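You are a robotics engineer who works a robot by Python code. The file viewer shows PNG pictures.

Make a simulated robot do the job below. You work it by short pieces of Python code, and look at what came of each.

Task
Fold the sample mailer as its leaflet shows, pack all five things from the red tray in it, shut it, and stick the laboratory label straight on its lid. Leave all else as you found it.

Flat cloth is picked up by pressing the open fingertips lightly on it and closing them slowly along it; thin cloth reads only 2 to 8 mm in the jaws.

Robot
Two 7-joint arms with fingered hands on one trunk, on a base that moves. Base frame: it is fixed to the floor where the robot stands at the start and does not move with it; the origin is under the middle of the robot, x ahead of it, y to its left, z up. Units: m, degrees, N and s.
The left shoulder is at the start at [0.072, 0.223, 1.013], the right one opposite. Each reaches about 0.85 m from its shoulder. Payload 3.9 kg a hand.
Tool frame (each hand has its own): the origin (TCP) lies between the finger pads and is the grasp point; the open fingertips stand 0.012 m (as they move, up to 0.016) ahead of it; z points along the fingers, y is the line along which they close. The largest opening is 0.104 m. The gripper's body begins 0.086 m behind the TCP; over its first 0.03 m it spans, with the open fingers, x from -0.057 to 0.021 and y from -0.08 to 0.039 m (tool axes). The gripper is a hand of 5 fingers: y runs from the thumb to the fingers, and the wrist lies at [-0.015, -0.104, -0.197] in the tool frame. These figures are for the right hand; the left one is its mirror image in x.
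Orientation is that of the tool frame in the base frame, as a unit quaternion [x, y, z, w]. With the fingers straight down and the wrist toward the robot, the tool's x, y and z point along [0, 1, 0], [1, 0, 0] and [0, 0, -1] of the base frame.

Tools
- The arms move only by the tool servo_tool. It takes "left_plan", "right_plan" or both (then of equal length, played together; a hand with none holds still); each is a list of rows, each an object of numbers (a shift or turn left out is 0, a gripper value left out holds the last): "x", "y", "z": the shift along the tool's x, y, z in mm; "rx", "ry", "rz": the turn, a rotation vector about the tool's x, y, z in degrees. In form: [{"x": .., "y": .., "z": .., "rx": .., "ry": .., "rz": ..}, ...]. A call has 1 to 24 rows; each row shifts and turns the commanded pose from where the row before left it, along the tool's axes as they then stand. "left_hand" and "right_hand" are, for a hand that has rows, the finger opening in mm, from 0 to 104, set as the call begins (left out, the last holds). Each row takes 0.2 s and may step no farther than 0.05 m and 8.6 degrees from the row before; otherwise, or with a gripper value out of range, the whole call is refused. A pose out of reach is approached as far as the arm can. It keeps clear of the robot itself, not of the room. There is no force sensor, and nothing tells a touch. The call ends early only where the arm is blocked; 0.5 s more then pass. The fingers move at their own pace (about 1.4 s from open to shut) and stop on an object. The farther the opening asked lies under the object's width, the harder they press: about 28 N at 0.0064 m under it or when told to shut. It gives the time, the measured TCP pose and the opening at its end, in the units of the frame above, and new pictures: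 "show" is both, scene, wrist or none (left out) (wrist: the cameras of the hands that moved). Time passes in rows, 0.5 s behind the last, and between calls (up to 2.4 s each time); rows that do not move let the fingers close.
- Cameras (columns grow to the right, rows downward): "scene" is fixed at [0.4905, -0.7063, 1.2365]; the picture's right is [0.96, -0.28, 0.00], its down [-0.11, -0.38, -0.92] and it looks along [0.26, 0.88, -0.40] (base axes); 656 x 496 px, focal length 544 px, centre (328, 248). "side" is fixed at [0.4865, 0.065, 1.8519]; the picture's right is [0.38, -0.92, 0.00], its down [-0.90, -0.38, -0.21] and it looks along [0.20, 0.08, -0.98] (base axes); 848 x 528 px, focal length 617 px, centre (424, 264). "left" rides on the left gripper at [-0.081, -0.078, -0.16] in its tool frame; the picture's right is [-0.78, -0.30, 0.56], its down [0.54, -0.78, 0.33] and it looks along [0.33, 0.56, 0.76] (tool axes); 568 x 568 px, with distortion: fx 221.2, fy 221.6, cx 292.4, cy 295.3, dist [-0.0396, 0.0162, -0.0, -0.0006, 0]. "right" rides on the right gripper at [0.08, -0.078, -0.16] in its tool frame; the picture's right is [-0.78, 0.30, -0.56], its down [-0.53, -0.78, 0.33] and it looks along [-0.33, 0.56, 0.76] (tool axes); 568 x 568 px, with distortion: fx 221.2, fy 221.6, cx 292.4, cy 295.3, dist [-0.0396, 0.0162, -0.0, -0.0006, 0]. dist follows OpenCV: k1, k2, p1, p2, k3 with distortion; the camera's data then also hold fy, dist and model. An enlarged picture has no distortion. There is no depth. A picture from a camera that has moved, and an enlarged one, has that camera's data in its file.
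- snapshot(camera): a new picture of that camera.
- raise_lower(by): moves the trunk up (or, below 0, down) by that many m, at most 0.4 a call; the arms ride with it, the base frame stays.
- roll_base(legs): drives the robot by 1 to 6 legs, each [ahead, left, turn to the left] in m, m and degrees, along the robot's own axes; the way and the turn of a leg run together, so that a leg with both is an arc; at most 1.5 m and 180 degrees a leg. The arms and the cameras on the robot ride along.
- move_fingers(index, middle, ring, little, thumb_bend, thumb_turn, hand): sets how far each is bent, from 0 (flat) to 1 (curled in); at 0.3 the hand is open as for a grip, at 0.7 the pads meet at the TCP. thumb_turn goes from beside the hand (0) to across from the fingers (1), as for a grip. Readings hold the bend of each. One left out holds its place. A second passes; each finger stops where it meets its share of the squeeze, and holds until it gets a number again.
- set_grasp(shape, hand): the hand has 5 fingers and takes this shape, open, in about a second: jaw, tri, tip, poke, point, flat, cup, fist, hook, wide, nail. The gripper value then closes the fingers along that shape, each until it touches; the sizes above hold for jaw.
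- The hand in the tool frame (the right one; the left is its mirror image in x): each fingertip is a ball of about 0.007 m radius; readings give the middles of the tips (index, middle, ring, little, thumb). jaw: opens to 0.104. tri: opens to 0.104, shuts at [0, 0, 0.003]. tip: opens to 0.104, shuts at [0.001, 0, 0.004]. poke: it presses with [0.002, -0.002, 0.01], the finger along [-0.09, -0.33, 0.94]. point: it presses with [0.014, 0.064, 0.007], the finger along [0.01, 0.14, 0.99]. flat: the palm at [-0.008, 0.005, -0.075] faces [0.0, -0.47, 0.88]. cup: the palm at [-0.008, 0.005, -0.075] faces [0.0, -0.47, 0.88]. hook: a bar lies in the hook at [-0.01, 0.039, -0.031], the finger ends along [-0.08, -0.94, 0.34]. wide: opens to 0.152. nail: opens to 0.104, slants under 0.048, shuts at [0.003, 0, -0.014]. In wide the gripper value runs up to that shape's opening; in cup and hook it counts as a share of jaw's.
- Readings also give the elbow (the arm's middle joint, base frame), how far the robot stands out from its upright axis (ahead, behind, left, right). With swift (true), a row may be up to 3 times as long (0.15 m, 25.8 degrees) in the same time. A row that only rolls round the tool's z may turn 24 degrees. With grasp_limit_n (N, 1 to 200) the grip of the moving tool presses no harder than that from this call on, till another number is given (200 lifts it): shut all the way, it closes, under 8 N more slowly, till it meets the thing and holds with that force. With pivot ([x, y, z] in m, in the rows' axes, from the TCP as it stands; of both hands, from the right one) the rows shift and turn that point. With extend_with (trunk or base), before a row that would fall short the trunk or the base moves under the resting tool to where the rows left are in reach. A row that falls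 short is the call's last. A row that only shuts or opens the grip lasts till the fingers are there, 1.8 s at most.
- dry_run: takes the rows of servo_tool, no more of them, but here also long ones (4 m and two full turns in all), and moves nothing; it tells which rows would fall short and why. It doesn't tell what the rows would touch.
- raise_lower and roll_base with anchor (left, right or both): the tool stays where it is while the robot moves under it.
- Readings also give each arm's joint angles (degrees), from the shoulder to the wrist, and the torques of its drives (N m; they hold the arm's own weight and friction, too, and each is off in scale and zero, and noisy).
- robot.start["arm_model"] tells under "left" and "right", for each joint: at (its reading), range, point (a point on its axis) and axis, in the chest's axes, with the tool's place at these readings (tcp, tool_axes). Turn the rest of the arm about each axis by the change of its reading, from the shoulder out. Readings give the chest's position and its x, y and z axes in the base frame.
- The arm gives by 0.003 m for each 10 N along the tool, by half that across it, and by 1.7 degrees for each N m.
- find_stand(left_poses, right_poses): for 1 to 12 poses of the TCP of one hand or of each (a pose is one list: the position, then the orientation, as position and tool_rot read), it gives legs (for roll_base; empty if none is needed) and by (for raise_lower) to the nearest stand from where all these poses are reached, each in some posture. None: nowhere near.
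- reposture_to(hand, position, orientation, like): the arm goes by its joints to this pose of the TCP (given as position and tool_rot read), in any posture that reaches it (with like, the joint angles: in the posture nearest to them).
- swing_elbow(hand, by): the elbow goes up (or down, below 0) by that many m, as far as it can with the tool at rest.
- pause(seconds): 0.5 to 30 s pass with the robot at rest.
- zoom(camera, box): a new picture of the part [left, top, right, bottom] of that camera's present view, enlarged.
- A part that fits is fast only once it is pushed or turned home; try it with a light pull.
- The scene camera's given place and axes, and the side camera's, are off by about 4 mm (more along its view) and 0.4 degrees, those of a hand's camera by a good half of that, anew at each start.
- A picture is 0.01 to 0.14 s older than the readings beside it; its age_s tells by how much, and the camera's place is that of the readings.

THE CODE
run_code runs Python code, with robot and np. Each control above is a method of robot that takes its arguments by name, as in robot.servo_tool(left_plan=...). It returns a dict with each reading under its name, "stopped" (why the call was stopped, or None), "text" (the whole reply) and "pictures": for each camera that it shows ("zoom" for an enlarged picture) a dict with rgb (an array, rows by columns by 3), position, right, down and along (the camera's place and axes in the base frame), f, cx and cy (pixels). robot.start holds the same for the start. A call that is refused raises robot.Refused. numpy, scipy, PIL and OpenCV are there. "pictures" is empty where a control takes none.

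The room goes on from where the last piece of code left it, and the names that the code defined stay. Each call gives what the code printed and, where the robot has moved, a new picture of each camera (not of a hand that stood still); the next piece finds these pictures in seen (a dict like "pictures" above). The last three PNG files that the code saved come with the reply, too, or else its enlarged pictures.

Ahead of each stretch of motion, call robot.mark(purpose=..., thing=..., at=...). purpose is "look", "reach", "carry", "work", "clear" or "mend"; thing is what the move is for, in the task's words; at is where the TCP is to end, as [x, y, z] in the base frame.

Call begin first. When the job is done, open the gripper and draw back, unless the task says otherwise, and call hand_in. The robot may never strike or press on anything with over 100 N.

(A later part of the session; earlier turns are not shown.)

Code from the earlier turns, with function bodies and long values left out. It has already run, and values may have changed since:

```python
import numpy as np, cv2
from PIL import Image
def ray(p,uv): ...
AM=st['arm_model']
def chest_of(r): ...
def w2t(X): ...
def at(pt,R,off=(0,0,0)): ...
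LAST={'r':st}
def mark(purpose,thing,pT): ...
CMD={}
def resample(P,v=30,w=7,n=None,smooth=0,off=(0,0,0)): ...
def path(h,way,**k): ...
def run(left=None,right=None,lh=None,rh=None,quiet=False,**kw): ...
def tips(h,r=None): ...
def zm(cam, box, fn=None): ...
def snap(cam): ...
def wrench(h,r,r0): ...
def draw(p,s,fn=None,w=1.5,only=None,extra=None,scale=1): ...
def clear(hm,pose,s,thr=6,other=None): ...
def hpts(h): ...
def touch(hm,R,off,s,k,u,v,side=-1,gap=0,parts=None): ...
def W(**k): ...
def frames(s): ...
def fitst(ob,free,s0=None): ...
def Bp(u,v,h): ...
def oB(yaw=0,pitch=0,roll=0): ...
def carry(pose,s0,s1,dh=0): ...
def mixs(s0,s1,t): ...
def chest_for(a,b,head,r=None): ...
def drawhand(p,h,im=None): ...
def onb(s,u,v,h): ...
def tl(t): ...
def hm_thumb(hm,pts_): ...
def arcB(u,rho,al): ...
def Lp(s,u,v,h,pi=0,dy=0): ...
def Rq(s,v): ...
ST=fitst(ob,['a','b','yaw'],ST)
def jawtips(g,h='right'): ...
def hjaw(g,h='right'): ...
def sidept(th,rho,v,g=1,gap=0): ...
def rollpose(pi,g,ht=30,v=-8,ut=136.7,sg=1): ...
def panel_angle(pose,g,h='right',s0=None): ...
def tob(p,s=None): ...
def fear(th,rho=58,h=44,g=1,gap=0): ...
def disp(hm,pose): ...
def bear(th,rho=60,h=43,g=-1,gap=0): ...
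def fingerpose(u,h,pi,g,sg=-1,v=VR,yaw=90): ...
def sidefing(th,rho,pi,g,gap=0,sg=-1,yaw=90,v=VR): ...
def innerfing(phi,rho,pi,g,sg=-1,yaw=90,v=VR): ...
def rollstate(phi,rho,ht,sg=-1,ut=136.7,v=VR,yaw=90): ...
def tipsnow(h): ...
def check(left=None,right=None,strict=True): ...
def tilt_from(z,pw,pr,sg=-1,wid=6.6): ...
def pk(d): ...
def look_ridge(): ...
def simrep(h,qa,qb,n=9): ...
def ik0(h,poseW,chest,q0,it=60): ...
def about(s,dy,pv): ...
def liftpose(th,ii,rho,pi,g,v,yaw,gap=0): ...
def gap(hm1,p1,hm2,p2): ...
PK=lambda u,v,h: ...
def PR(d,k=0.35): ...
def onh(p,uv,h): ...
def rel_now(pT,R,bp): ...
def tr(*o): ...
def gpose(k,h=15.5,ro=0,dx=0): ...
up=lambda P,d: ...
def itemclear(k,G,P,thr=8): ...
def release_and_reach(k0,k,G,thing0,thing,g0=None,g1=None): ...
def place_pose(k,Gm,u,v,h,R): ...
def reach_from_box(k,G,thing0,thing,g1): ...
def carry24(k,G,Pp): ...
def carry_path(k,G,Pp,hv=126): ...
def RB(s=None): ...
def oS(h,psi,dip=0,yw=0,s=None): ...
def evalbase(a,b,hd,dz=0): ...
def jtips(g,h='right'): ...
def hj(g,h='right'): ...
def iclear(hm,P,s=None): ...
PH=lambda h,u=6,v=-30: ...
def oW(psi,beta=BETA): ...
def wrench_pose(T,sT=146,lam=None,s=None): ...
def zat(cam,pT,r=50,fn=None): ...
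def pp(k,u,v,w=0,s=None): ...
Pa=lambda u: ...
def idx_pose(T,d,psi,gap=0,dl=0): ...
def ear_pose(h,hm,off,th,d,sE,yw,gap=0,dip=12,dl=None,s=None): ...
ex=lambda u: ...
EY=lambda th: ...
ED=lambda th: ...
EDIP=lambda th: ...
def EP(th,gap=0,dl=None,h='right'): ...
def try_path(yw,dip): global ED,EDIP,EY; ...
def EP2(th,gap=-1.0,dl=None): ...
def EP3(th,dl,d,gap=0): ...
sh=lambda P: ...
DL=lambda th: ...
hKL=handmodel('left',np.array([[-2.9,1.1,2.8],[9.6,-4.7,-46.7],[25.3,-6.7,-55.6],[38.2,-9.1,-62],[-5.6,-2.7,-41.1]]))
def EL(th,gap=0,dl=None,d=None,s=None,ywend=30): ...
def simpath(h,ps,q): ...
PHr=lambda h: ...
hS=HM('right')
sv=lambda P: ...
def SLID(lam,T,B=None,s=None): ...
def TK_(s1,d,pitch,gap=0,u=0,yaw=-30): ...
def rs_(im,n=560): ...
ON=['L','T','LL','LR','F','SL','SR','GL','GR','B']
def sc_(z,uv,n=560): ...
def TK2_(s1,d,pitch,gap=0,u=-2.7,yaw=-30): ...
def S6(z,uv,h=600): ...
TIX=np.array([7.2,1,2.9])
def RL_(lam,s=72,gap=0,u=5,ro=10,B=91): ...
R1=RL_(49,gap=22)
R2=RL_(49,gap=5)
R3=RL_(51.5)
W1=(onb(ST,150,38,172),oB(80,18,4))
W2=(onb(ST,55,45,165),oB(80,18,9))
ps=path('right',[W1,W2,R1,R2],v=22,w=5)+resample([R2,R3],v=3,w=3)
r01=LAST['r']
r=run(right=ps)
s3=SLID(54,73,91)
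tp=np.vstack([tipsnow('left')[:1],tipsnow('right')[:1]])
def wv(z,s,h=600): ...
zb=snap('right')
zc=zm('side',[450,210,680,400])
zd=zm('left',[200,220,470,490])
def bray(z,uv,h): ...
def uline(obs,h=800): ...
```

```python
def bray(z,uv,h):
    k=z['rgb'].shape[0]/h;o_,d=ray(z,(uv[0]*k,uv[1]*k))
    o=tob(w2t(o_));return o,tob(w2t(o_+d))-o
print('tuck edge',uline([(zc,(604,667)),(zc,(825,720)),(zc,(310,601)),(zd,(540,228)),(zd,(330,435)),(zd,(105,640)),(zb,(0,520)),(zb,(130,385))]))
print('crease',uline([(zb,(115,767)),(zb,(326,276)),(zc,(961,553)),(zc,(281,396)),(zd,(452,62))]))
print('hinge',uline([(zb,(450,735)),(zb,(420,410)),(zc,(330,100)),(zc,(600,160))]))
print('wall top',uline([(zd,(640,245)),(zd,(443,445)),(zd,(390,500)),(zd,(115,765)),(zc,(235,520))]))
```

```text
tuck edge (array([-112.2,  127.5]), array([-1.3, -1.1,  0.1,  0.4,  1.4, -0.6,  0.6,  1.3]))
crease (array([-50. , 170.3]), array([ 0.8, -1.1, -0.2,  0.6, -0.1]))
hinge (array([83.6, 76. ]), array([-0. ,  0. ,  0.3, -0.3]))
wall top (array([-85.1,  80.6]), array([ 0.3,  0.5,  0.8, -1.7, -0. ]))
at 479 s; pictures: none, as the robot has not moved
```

```python
HG=np.array([81.5,80.]);LLN=160.
def ball(lam,T,d,w=8.4):
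    l=np.radians(lam);t=np.radians(lam+T);c=HG+LLN*np.array([-np.sin(l),np.cos(l)])
    return c+d*np.array([-np.sin(t),np.cos(t)])+w*np.array([np.cos(t),np.sin(t)])
print(ball(55.6,69,56))
TK3=np.array([-3.0,-8.3,-0.1]);L0=CMD['left'];Lt0=L0[0]+L0[1]@TK3;b0=np.array([-100.8,145.5])
RBm=frames(ST)['base'][:3,:3]
def LP(lam,T,d,pitch,extra=0,yaw=-30.7):
    db=ball(lam,T,d)-b0+[extra,0];return at(Lt0+RBm@np.array([0,db[0],db[1]]),oB(yaw,pitch),TK3)
R0_=CMD['right'];Rt0=R0_[0]+R0_[1]@TIX;rb0=np.array([26.3,129.5])
def RP(lam,ro=10,ds=0):
    a=np.radians(lam-55.6);v=rb0-HG;v=v*(1+ds/np.linalg.norm(v));db=HG+np.array([np.cos(a)*v[0]-np.sin(a)*v[1],np.sin(a)*v[0]+np.cos(a)*v[1]])-rb0
    return at(Rt0+RBm@np.array([0,db[0],db[1]]),oB(80,18,ro),TIX)
print('R gap',np.round((rb0-HG)@np.array([np.cos(np.radians(55.6)),np.sin(np.radians(55.6))]),1))
K=[(55.6,69,56,42),(56,78,54.5,44),(56.5,87,52.5,46),(57.2,95,50.5,48),(58,103,48.5,50)]
KK=np.array(K);tt=np.linspace(0,4,11)[1:];KI=np.array([np.interp(tt,range(5),KK[:,i]) for i in range(4)]).T
pl=[LP(*k) for k in KI];pr=[RP(k[0]) for k in KI]
for k,a,b in zip(KI,pl,pr): print(np.round(k,1),np.round(tob(a[0])),np.round(tob(b[0])),clear(hKL,a,SLID(k[0],k[1],89.5),10,(hS,b)))
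ch=chest_of(LAST['r']);o,m=simpath('left',pl+[LP(68,103,42,52)],LAST['r']['left_joint angles']);print(np.round(o[-2:]),m,AM['left']['range'])
check(left=pl,right=pr)
```

```text
[-101.38368382  145.50981632]
R gap 9.7
[55.8 72.6 55.4 42.8] [ -5. -90. 147.] [  8.  35. 131.] ['T:idxT -3']
[55.9 76.2 54.8 43.6] [ -5. -88. 144.] [  8.  35. 131.] ['T:idxT -3']
[56.1 79.8 54.1 44.4] [ -5. -85. 141.] [  8.  35. 131.] ['T:idxT -4']
[56.3 83.4 53.3 45.2] [ -5. -83. 138.] [  8.  35. 131.] ['T:idxT -4']
[56.5 87.  52.5 46. ] [ -5. -81. 136.] [  8.  34. 131.] ['T:idxT -5']
[56.8 90.2 51.7 46.8] [ -5. -78. 134.] [  8.  34. 130.] ['T:idxT -5']
[57.1 93.4 50.9 47.6] [ -5. -76. 132.] [  8.  34. 130.] ['L:ringP 10', 'T:idxT -6']
[57.4 96.6 50.1 48.4] [ -5. -74. 130.] [  8.  34. 130.] ['L:ringP 7', 'T:idxT -6']
[57.7 99.8 49.3 49.2] [ -5. -71. 128.] [  8.  33. 129.] ['L:midP 5', 'T:idxT -6']
[ 58.  103.   48.5  50. ] [ -5. -69. 127.] [  8.  33. 129.] ['L:midP 2', 'T:idxT -7']
[[ 30.  41. -54. 121.  -2. -19.  48.]
 [ 23.  39. -51. 119.  -8. -14.  48.]] 14.926841529626813 [[-66.0, 170.0], [-23.0, 147.0], [-147.0, 147.0], [2.0, 144.0], [-164.0, 164.0], [-115.0, 115.0], [-172.0, 172.0]]
at 482 s; pictures: scene, side
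```

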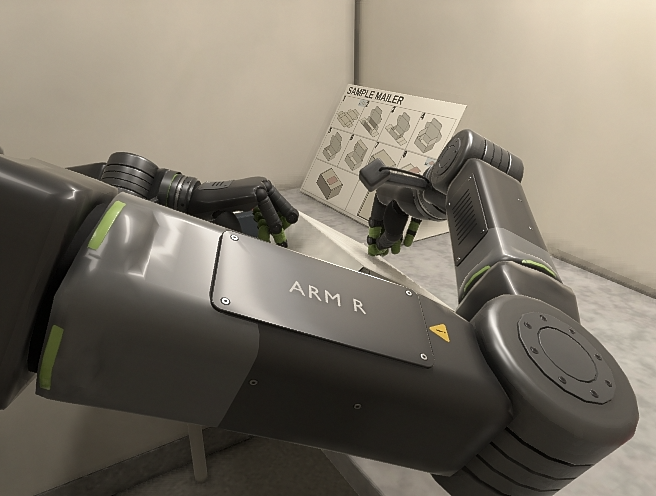

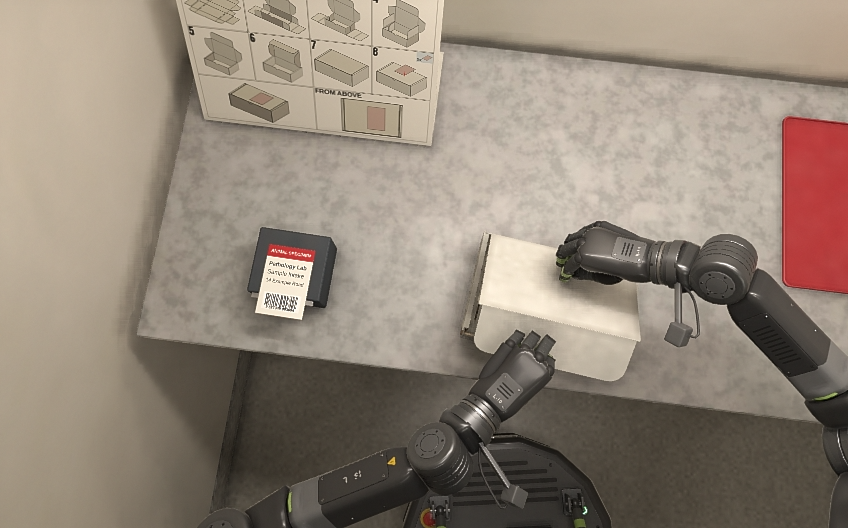

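```python
S_,N_=hKL;keep=np.array([not n.startswith('idx') for n in N_]);hKn=(S_[keep],[n for n,k in zip(N_,keep) if k])
q0=LAST['r']['left_joint angles']
for yw in(-30.7,-22,-14):
  for pt in(48,54,60):
    P1=LP(58,103,48.5,pt,yaw=yw);P2=LP(68,103,43,pt+3,yaw=yw)
    o,m=simpath('left',resample([CMD['left'],P1,P2],v=8,w=3),q0)
    print(yw,pt,clear(hKn,P1,SLID(58,103,89.5),25),clear(hKn,P2,SLID(68,103,89.5),25),np.round(o[-1]),round(m),np.abs(o[:,5]).min().round())
```

```text
-30.7 48 ['L:midP 1', 'T:ringP -1'] ['L:ringP -5', 'T:ringP -6'] [ 24.  40. -52. 119.  -7. -15.  48.] 16 15.0
-30.7 54 ['L:ringP 5', 'T:ringP 3'] ['L:ringP -2', 'T:ringP -3'] [ 17.  36. -45. 116. -13.  -6.  48.] 16 6.0
-30.7 60 ['L:ringP 9', 'T:ringP 6'] ['L:ringP 2', 'T:ringP 0'] [ 11.  31. -39. 113. -17.   3.  46.] 16 0.0
-22 48 ['L:midP 2', 'T:midP 2'] ['L:midP -3', 'T:midP -3'] [ 19.  35. -49. 122. -19. -25.  53.] 15 25.0
-22 54 ['L:midP 7', 'T:midP 6'] ['L:midP 1', 'T:midP 1'] [ 11.  30. -42. 120. -26. -15.  53.] 15 15.0
-22 60 ['L:midP 11', 'T:ringP 10'] ['L:midP 5', 'T:midP 5'] [  4.  24. -34. 116. -31.  -4.  51.] 15 4.0
-14 48 ['L:midP 4', 'T:midP 3'] ['L:midP -2', 'T:midP -2'] [ 16.  30. -49. 124. -29. -34.  56.] 14 34.0
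-14 54 ['L:midP 8', 'T:midP 8'] ['L:midP 3', 'T:midP 2'] [  7.  25. -42. 121. -38. -23.  58.] 14 23.0
-14 60 ['L:midP 13', 'T:midP 12'] ['L:midP 7', 'T:midP 7'] [ -1.  17. -33. 118. -46.  -9.  57.] 14 9.0
at 482 s; pictures: none, as the robot has not moved
```

```python
K=[(55.6,69,56,42,-30.7),(56,78,55,45.5,-27),(56.5,87,53.7,49,-23.3),(57.2,95,52.3,52.5,-19.6),(58,103,50.5,56,-16)]
KK=np.array(K);tt=np.linspace(0,4,11)[1:];KI=np.array([np.interp(tt,range(5),KK[:,i]) for i in range(5)]).T
pl=[LP(*k[:4],yaw=k[4]) for k in KI];pr=[RP(k[0]) for k in KI]
check(left=pl,right=pr)
mark('work','mailer lid: fold the tuck in behind the front wall',pl[-1][0])
r=run(left=pl,right=pr);print(r['left_fingertips'][0],r['right_fingertips'][0])
tp=np.vstack([tips('left')[:1],tips('right')[:1]]);print(np.round([tob(x) for x in tp],1),ball(58,103,50.5))
```

```text
t 486.9 stopped: None
left [-56.9  66.3 126.3] [-22.6  55.9  -0.1]  meas-cmd [-0.  -2.2  0.8] rot [-0.1 -0.  -0.4] fk-meas [ 1.  -2.8 -0.1] open 0.0001 
   q [11.5, 28.5, -43.7, 124.6, -28.6, -26.4, 52.7] tq [7.73, 0.81, 3.86, 5.33, -0.39, 0.36, -0.01] elbow [-354. -350.   72.]
right [-31.6 168.3 126.9] [73.8 18.2 10.1]  meas-cmd [-1.  -1.4 -2.3] rot [-0.1  0.2  0. ] fk-meas [ 0.8 -2.9  2. ] open 0.0 
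   q [62.4, 33.8, -57.7, 86.3, 93.2, -52.8, -23.1] tq [17.5, 1.36, 4.88, 2.74, 0.59, 0.64, -0.12] elbow [362. -34. 231.]
[-0.0042, -0.0084, -0.0008] [0.0073, -0.0001, 0.0032]
[[ -4.4 -78.9 119.8]
 [  5.   24.1 125.2]] [-78.57124322 119.77316671]
at 487 s; pictures: scene, left, side
```

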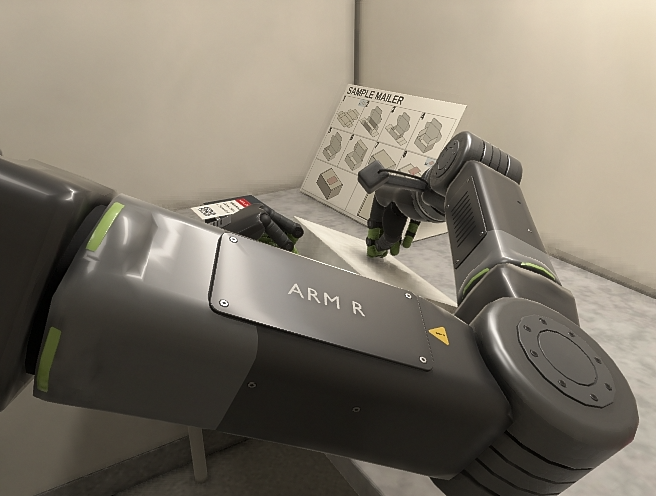

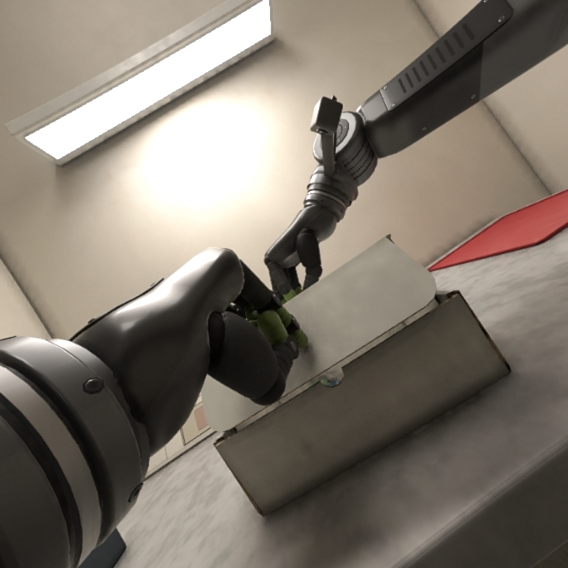

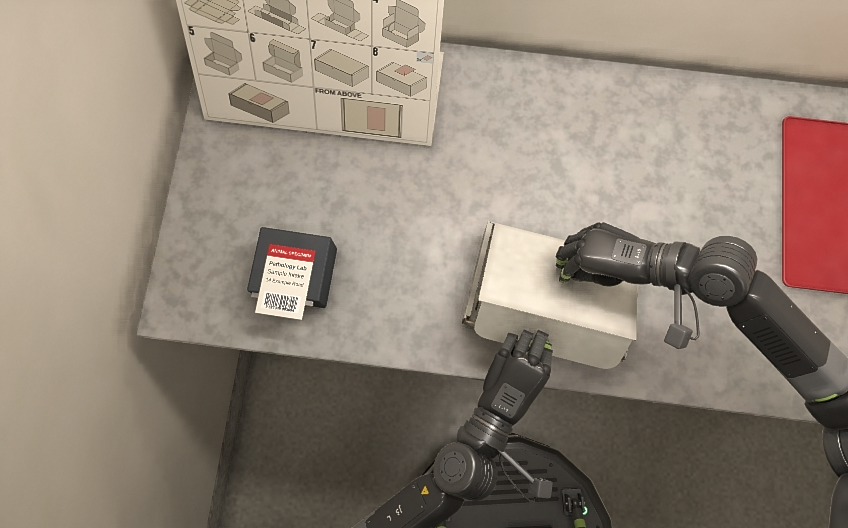

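```python
zb=snap('right');zc=zm('side',[450,200,680,390]);zd=zm('left',[195,210,525,540])
def wv0(z,h=800): return cv2.resize(z['rgb'],None,fx=h/z['rgb'].shape[0],fy=h/z['rgb'].shape[0],interpolation=cv2.INTER_CUBIC)
Image.fromarray(np.hstack([wv0(zb),wv0(zd)])).save('a.png');Image.fromarray(wv0(zc)).save('b.png')
print(np.round([tob(tipsnow(h)[0]) for h in('left','right')],1))
```

```text
[[ -3.5 -74.7 121.5]
 [  5.5  24.2 126.5]]
at 492 s; pictures: scene, side, a.png, b.png
```

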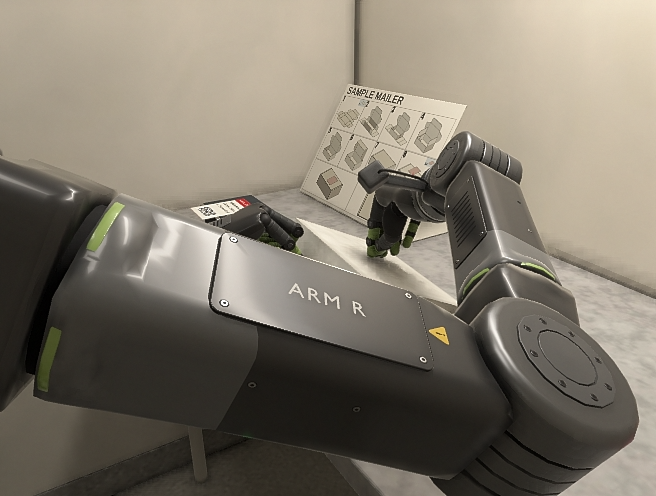

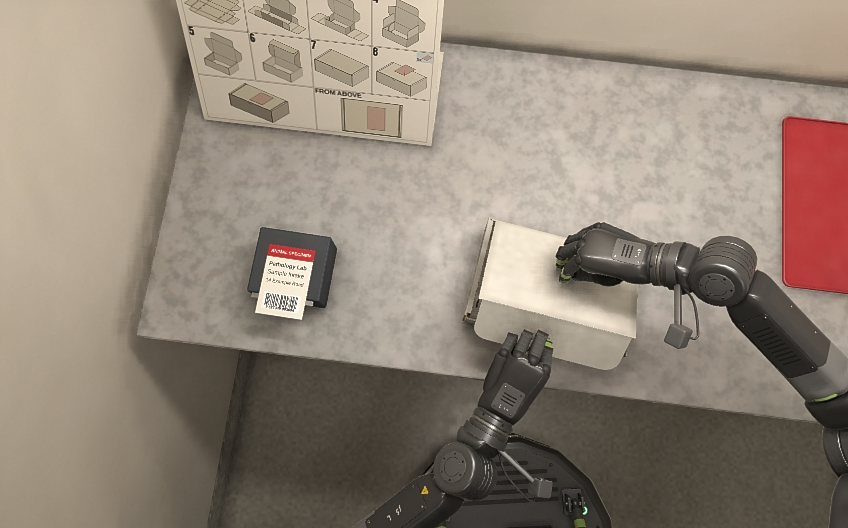

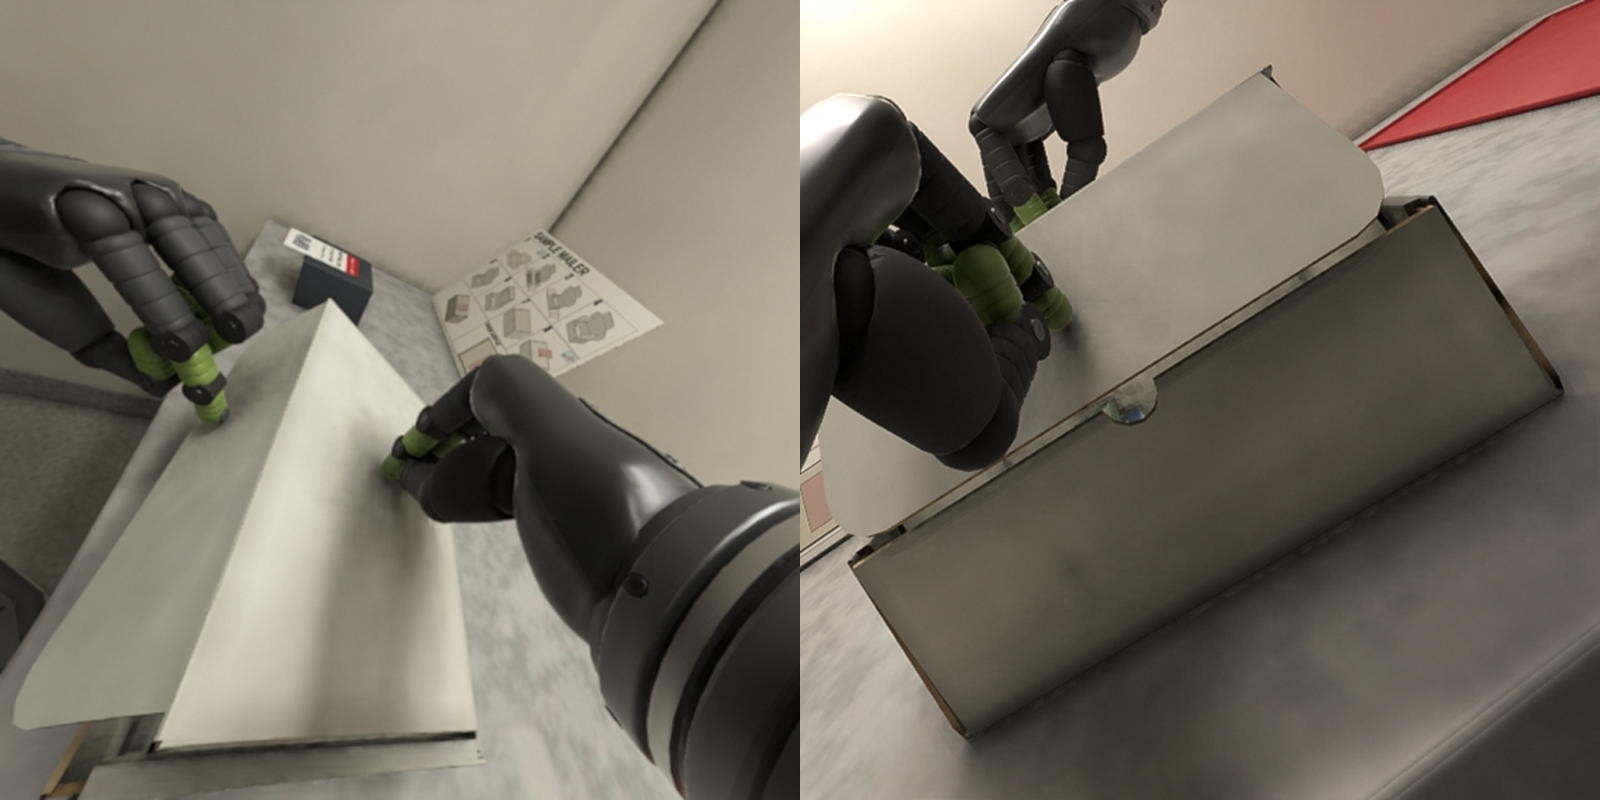

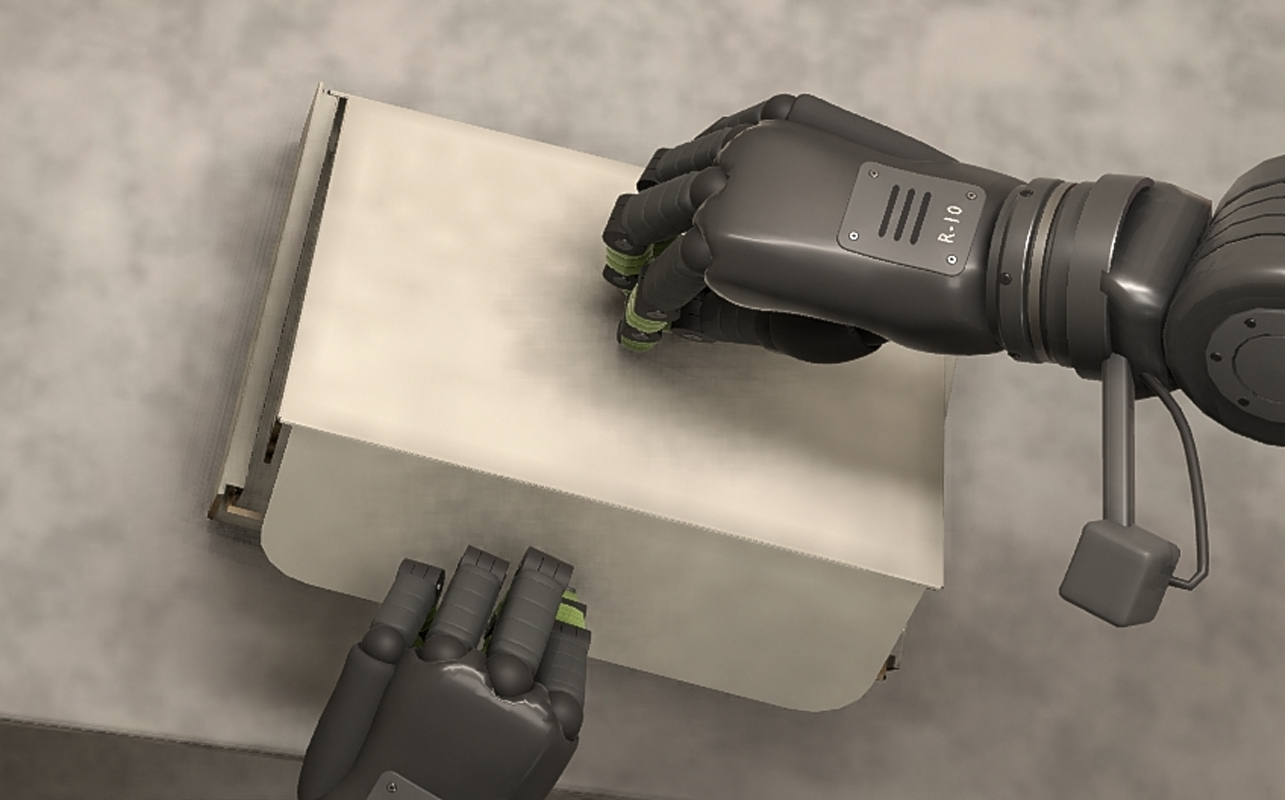

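```python
S8=lambda z,uv:S6(z,uv,800)
ob=[(zd,S8(zd,(50,563)),'F',(-125.3,-162,0)),(zd,S8(zd,(637,200)),'F',(125.3,-162,0)),(zd,S8(zd,(167,738)),'SL',(-128,-82.6,-1)),(zd,S8(zd,(762,393)),'SR',(128,-82.6,-1)),
(zc,S8(zc,(322,84)),'B',(-125.3,162,0)),(zc,S8(zc,(209,515)),'F',(-125.3,-162,0)),(zc,S8(zc,(885,678)),'F',(125.3,-162,0)),
(zb,S8(zb,(481,752)),'B',(125.3,162,0)),(zb,S8(zb,(157,748)),'L',(119,321,-1)),(zb,S8(zb,(330,298)),'L',(-119,321,-1)),(zd,S8(zd,(470,67)),'L',(119,321,-1)),(zc,S8(zc,(279,420)),'L',(-119,321,-1)),(zc,S8(zc,(943,588)),'L',(119,321,-1))]
s4=fitst(ob,['a','b','yaw','B','L','F'],SLID(63,82,89));lam=s4['B']+s4['L']-90;print(lam)
STprev=dict(ST);ST.update(s4)
te=uline([(zc,(800,708)),(zc,(600,660)),(zc,(320,588)),(zd,(540,245)),(zd,(340,378)),(zd,(130,508)),(zb,(30,690)),(zb,(120,535)),(zb,(190,440))]);print('tuck edge',te)
cr=uline([(zb,(157,748)),(zb,(330,298)),(zc,(943,588)),(zc,(279,420)),(zd,(470,67))]);print('crease',cr)
print('wall top',uline([(zd,(600,228)),(zd,(400,350)),(zd,(250,440)),(zd,(100,533)),(zc,(240,512))]))
dd=te[0]-cr[0];print('len',np.linalg.norm(dd),'ang',np.degrees(np.arctan2(-dd[0],dd[1])))
print(np.round([tob(tipsnow(h)[0]) for h in('left','right')],1))
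```

```text
{'a': -38.2, 'b': 157.0, 'yaw': -7.4, 'B': 91.3, 'L': 62.6, 'F': 84.0} res mm [3.4 2.1 0.7 2.8 4.1 6.2 1.4 2.7 1.7 1.8 1.8 1.7 0.5]
63.916612187417854
tuck edge (array([-109.3,   90.7]), array([-1.1,  0.2,  0.3, -0.9,  0.9,  0.3, -1.9,  2.7, -0.2]))
crease (array([-63.7, 150.9]), array([ 0.6,  0.9, -1. , -0.5,  0.3]))
wall top (array([-88.2,  80. ]), array([ 1.4,  0.5, -0.7, -1.1, -0. ]))
len 75.52085804597297 ang 142.85697835535473
[[ -3.7 -96.3 119.5]
 [  3.6   4.7 126.5]]
at 494 s; pictures: scene, side
```

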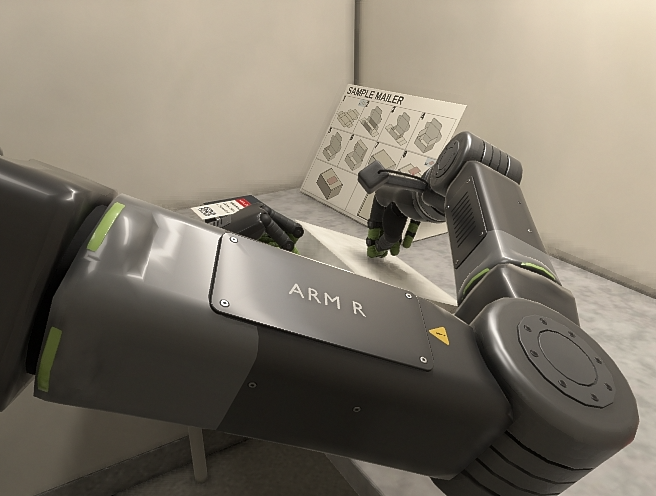

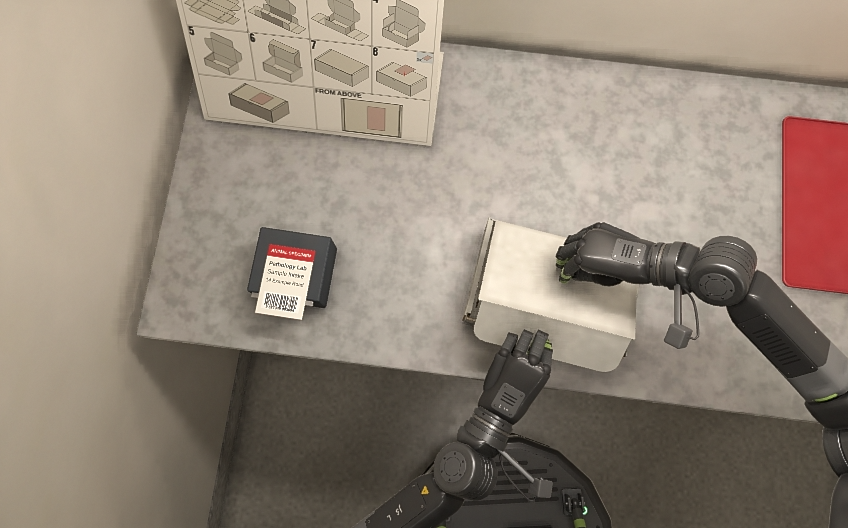

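```python
zb=snap('right');zc=zm('side',[450,200,680,390]);zd=zm('left',[195,210,525,540])
tp=np.vstack([tipsnow('left')[:1],tipsnow('right')[:1]]);print(np.round([tob(x) for x in tp],1))
ST['T']=79.
Image.fromarray(np.hstack([wv(zb,ST,800),wv(zd,ST,800)])).save('a.png');Image.fromarray(wv(zc,ST,800)).save('b.png')
```

```text
[[ -4.  -98.3 119.5]
 [  3.6   4.7 126.5]]
at 497 s; pictures: scene, side, a.png, b.png
```

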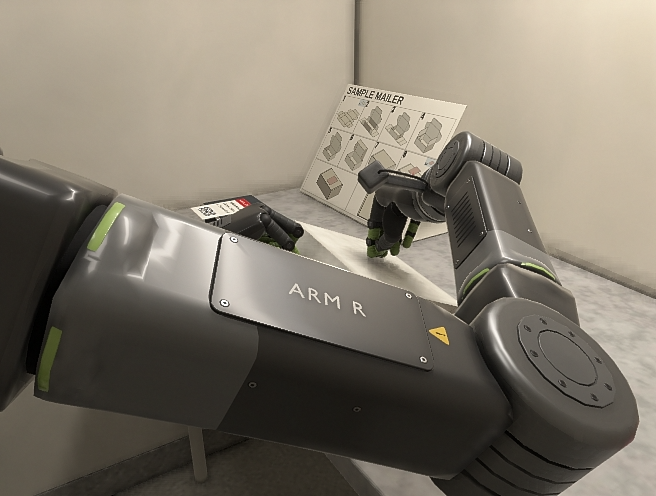

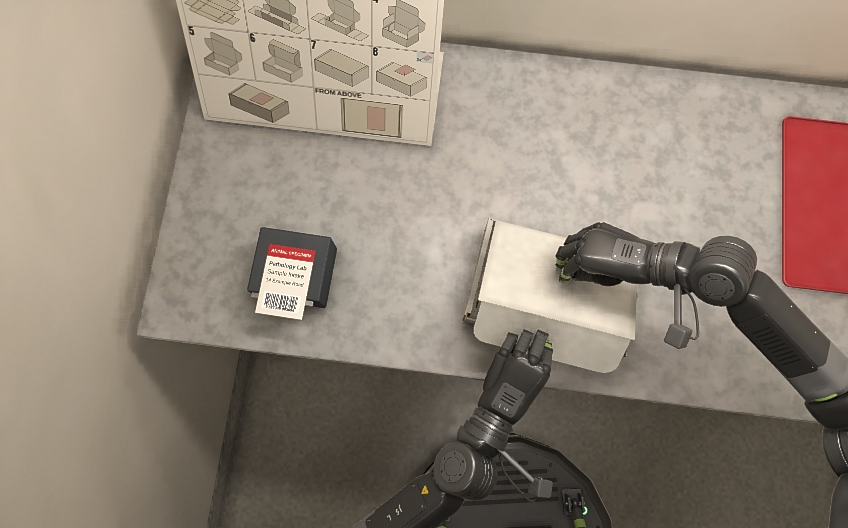

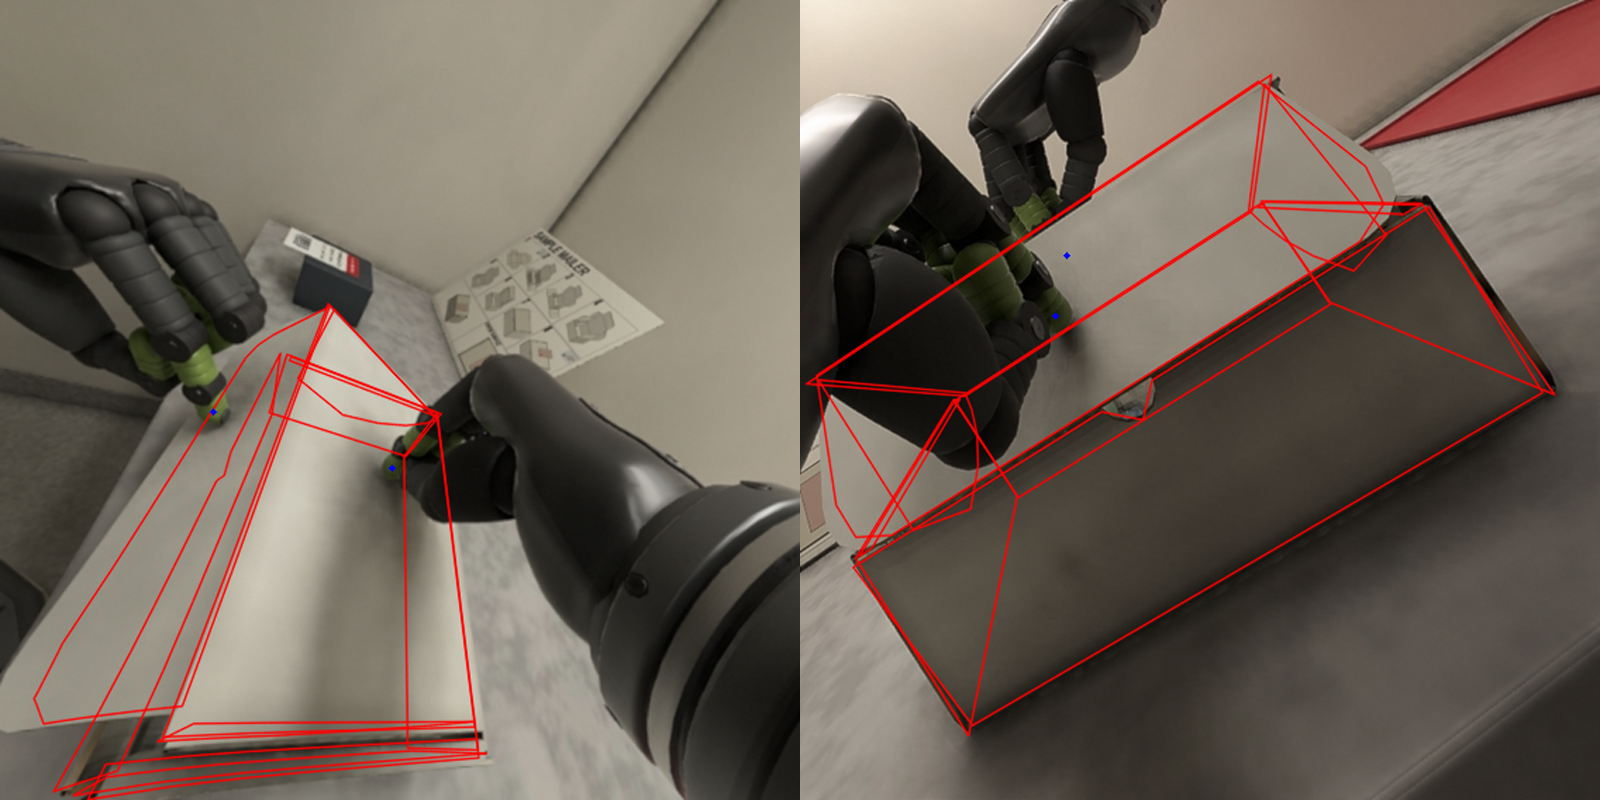

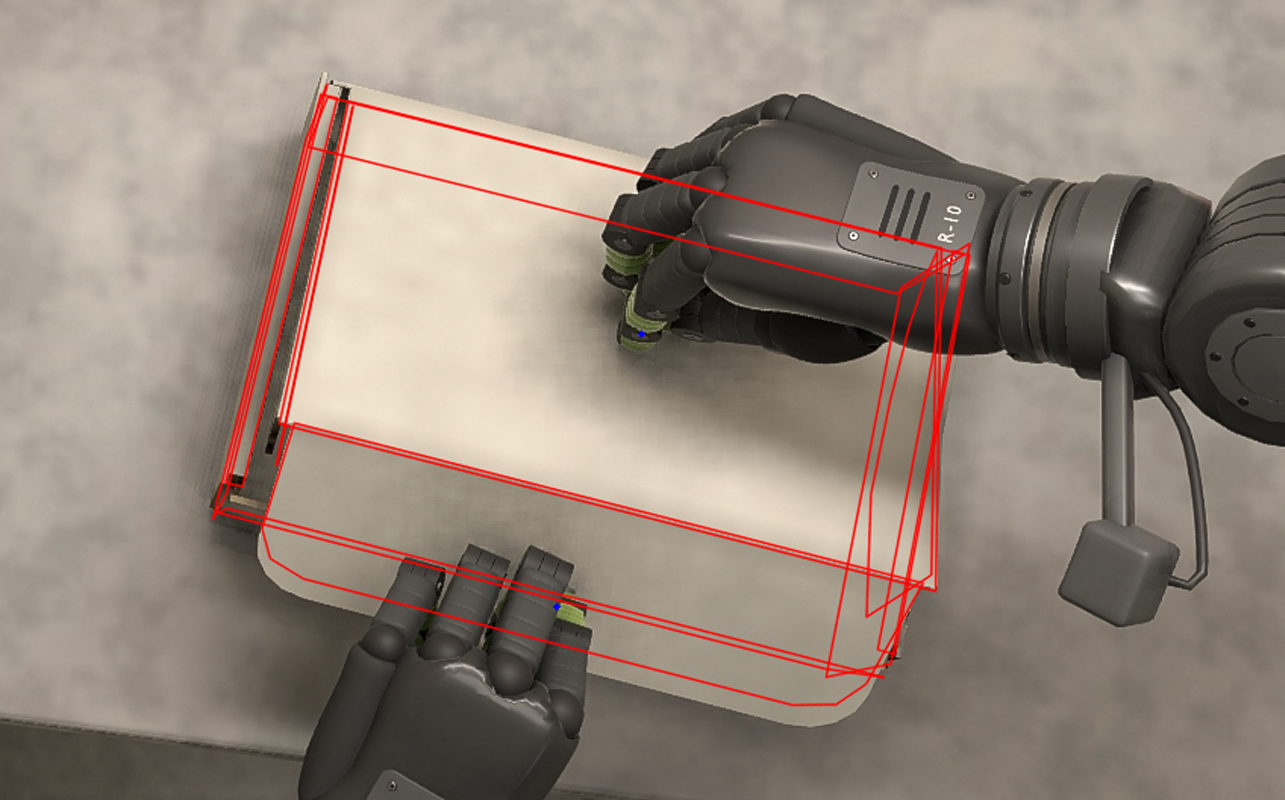

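```python
ob=[(zd,S8(zd,(50,560)),'F',(-125.3,-162,0)),(zd,S8(zd,(632,199)),'F',(125.3,-162,0)),(zd,S8(zd,(167,736)),'SL',(-128,-82.6,-1)),(zd,S8(zd,(758,392)),'SR',(128,-82.6,-1)),
(zc,S8(zc,(325,73)),'B',(-125.3,162,0)),(zc,S8(zc,(211,504)),'F',(-125.3,-162,0)),(zc,S8(zc,(888,667)),'F',(125.3,-162,0)),
(zb,S8(zb,(487,753)),'B',(125.3,162,0)),(zb,S8(zb,(165,750)),'L',(119,321,-1)),(zb,S8(zb,(328,308)),'L',(-119,321,-1)),(zd,S8(zd,(478,78)),'L',(119,321,-1)),(zc,S8(zc,(278,422)),'L',(-119,321,-1)),(zc,S8(zc,(939,590)),'L',(119,321,-1))]
s4=fitst(ob,['a','b','yaw','B','L','F'],SLID(65,76,90));lam=s4['B']+s4['L']-90;print(lam);ST.update(s4)
te=uline([(zc,(810,726)),(zc,(600,675)),(zc,(320,600)),(zd,(540,260)),(zb,(0,722)),(zb,(120,527))]);print('tuck edge',te)
cr=uline([(zb,(165,750)),(zb,(328,308)),(zc,(939,590)),(zc,(278,422)),(zd,(478,78))]);print('crease',cr)
print(np.round([tob(x) for x in tp],1))
RBm=frames(ST)['base'][:3,:3]
def RH(lam,s,w,ro=14,u=2):
    l=np.radians(lam);x=HG+s*np.array([-np.sin(l),np.cos(l)])+w*np.array([np.cos(l),np.sin(l)])
    return at(onb(ST,u,x[0],x[1])+[0,1.2,1.2],oB(80,18,ro),TIX)
l=np.radians(lam);v=tob(tp[1])[1:]-HG;print('R s,w',v@[-np.sin(l),np.cos(l)],v@[np.cos(l),np.sin(l)])
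way=[RH(lam,80,17,11),RH(lam,40,19,14),RH(lam,25,13,14)]
ps=path('right',way,v=14,w=4)+resample([way[-1],RH(lam,24,1.5)],v=4,w=3)
for P_ in ps: print(np.round(tob(P_[0])),clear(hS,P_,ST,6))
check(right=ps)
mark('mend','mailer: pin the box at the hinge, as it slid',ps[-1][0]);r01=LAST['r']
r=run(right=ps);print(wrench('right',r,r01),r['left_fingertips'][0],r['right_fingertips'][:2])
print(np.round([tob(tips(h)[0]) for h in('left','right')],1))
```

```text
{'a': -37.6, 'b': 157.7, 'yaw': -7.4, 'B': 89.0, 'L': 67.5, 'F': 85.8} res mm [3.  3.7 1.5 2.  4.8 6.7 2.2 2.1 1.  0.7 1.3 1.5 0.6]
66.48988384799571
tuck edge (array([-113.8,   88.1]), array([ 0.4,  1.5,  0.6, -0.9, -3.6,  1.4]))
crease (array([-63.6, 145.3]), array([-0.3,  0.4, -0.1,  0.1,  0. ]))
[[ -4.6 -99.1 119.5]
 [  3.1   3.9 126.5]]
R s,w 89.73428888909058 11.672985502595063
[  5.  26. 129.] []
[  5.  38. 124.] []
[  5.  51. 119.] []
[  5.  63. 113.] []
[  5.  72. 104.] []
[  5.  71. 100.] ['L:idxT 3']
[ 5. 70. 96.] ['B:midT 4', 'L:idxT -1']
[ 5. 68. 93.] ['B:midT 1', 'L:idxT -5']
t 501.7 stopped: None
right [-26.1 224.1  96.7] [72.7 18.3 14.1]  meas-cmd [-2.2 -0.8  3.9] rot [-0.   0.4 -0. ] fk-meas [ 1.8 -2.4  0.7] open 0.0 
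   q [62.8, 26.2, -54.3, 65.4, 99.9, -57.3, -37.4] tq [16.13, 0.25, 1.7, 2.84, 0.22, -0.26, -0.19] elbow [320. -20. 222.]
[-1.4 -2.3 -3.4] [-0.0019, -0.0011, 0.0026] [[0.0073, -0.0001, 0.0032], [-0.0106, 0.0027, 0.0027]]
[[ -5.7 -91.3 122.9]
 [  0.7  59.8  95.5]]
at 502 s; pictures: scene, right, side
```

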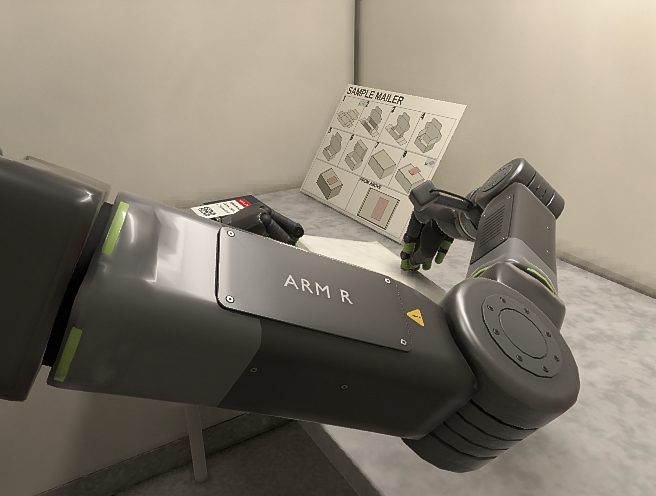

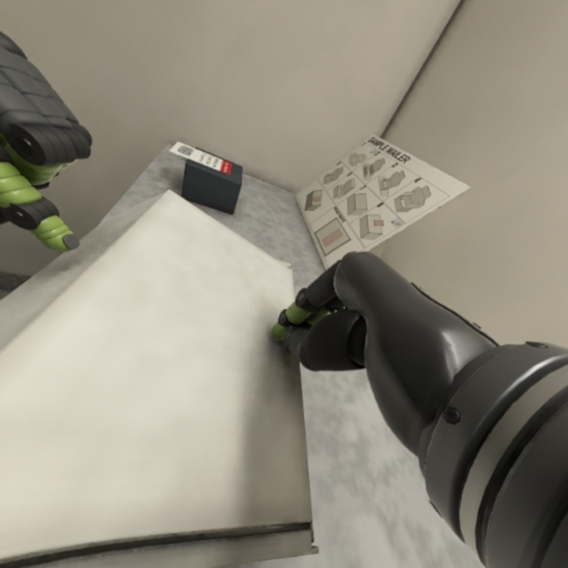

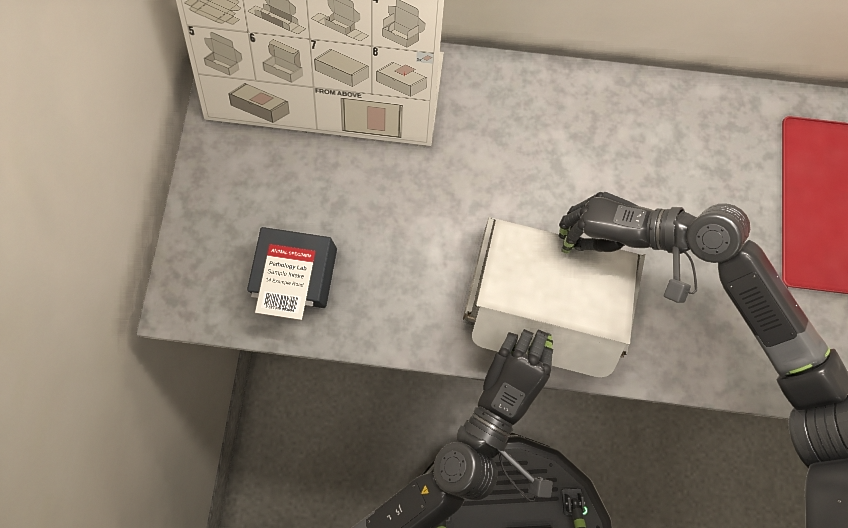

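```python
zb=snap('right');zc=zm('side',[450,200,680,390]);zd=zm('left',[195,210,525,540])
tp=np.vstack([tipsnow('left')[:1],tipsnow('right')[:1]]);print(np.round([tob(x) for x in tp],1))
s3=SLID(73,60,91)
Image.fromarray(np.hstack([wv0(zb),wv0(zd)])).save('a.png');Image.fromarray(wv0(zc)).save('b.png')
```

```text
[[ -4.4 -91.  123.5]
 [  2.9  59.4  90.5]]
at 505 s; pictures: scene, side, a.png, b.png
```

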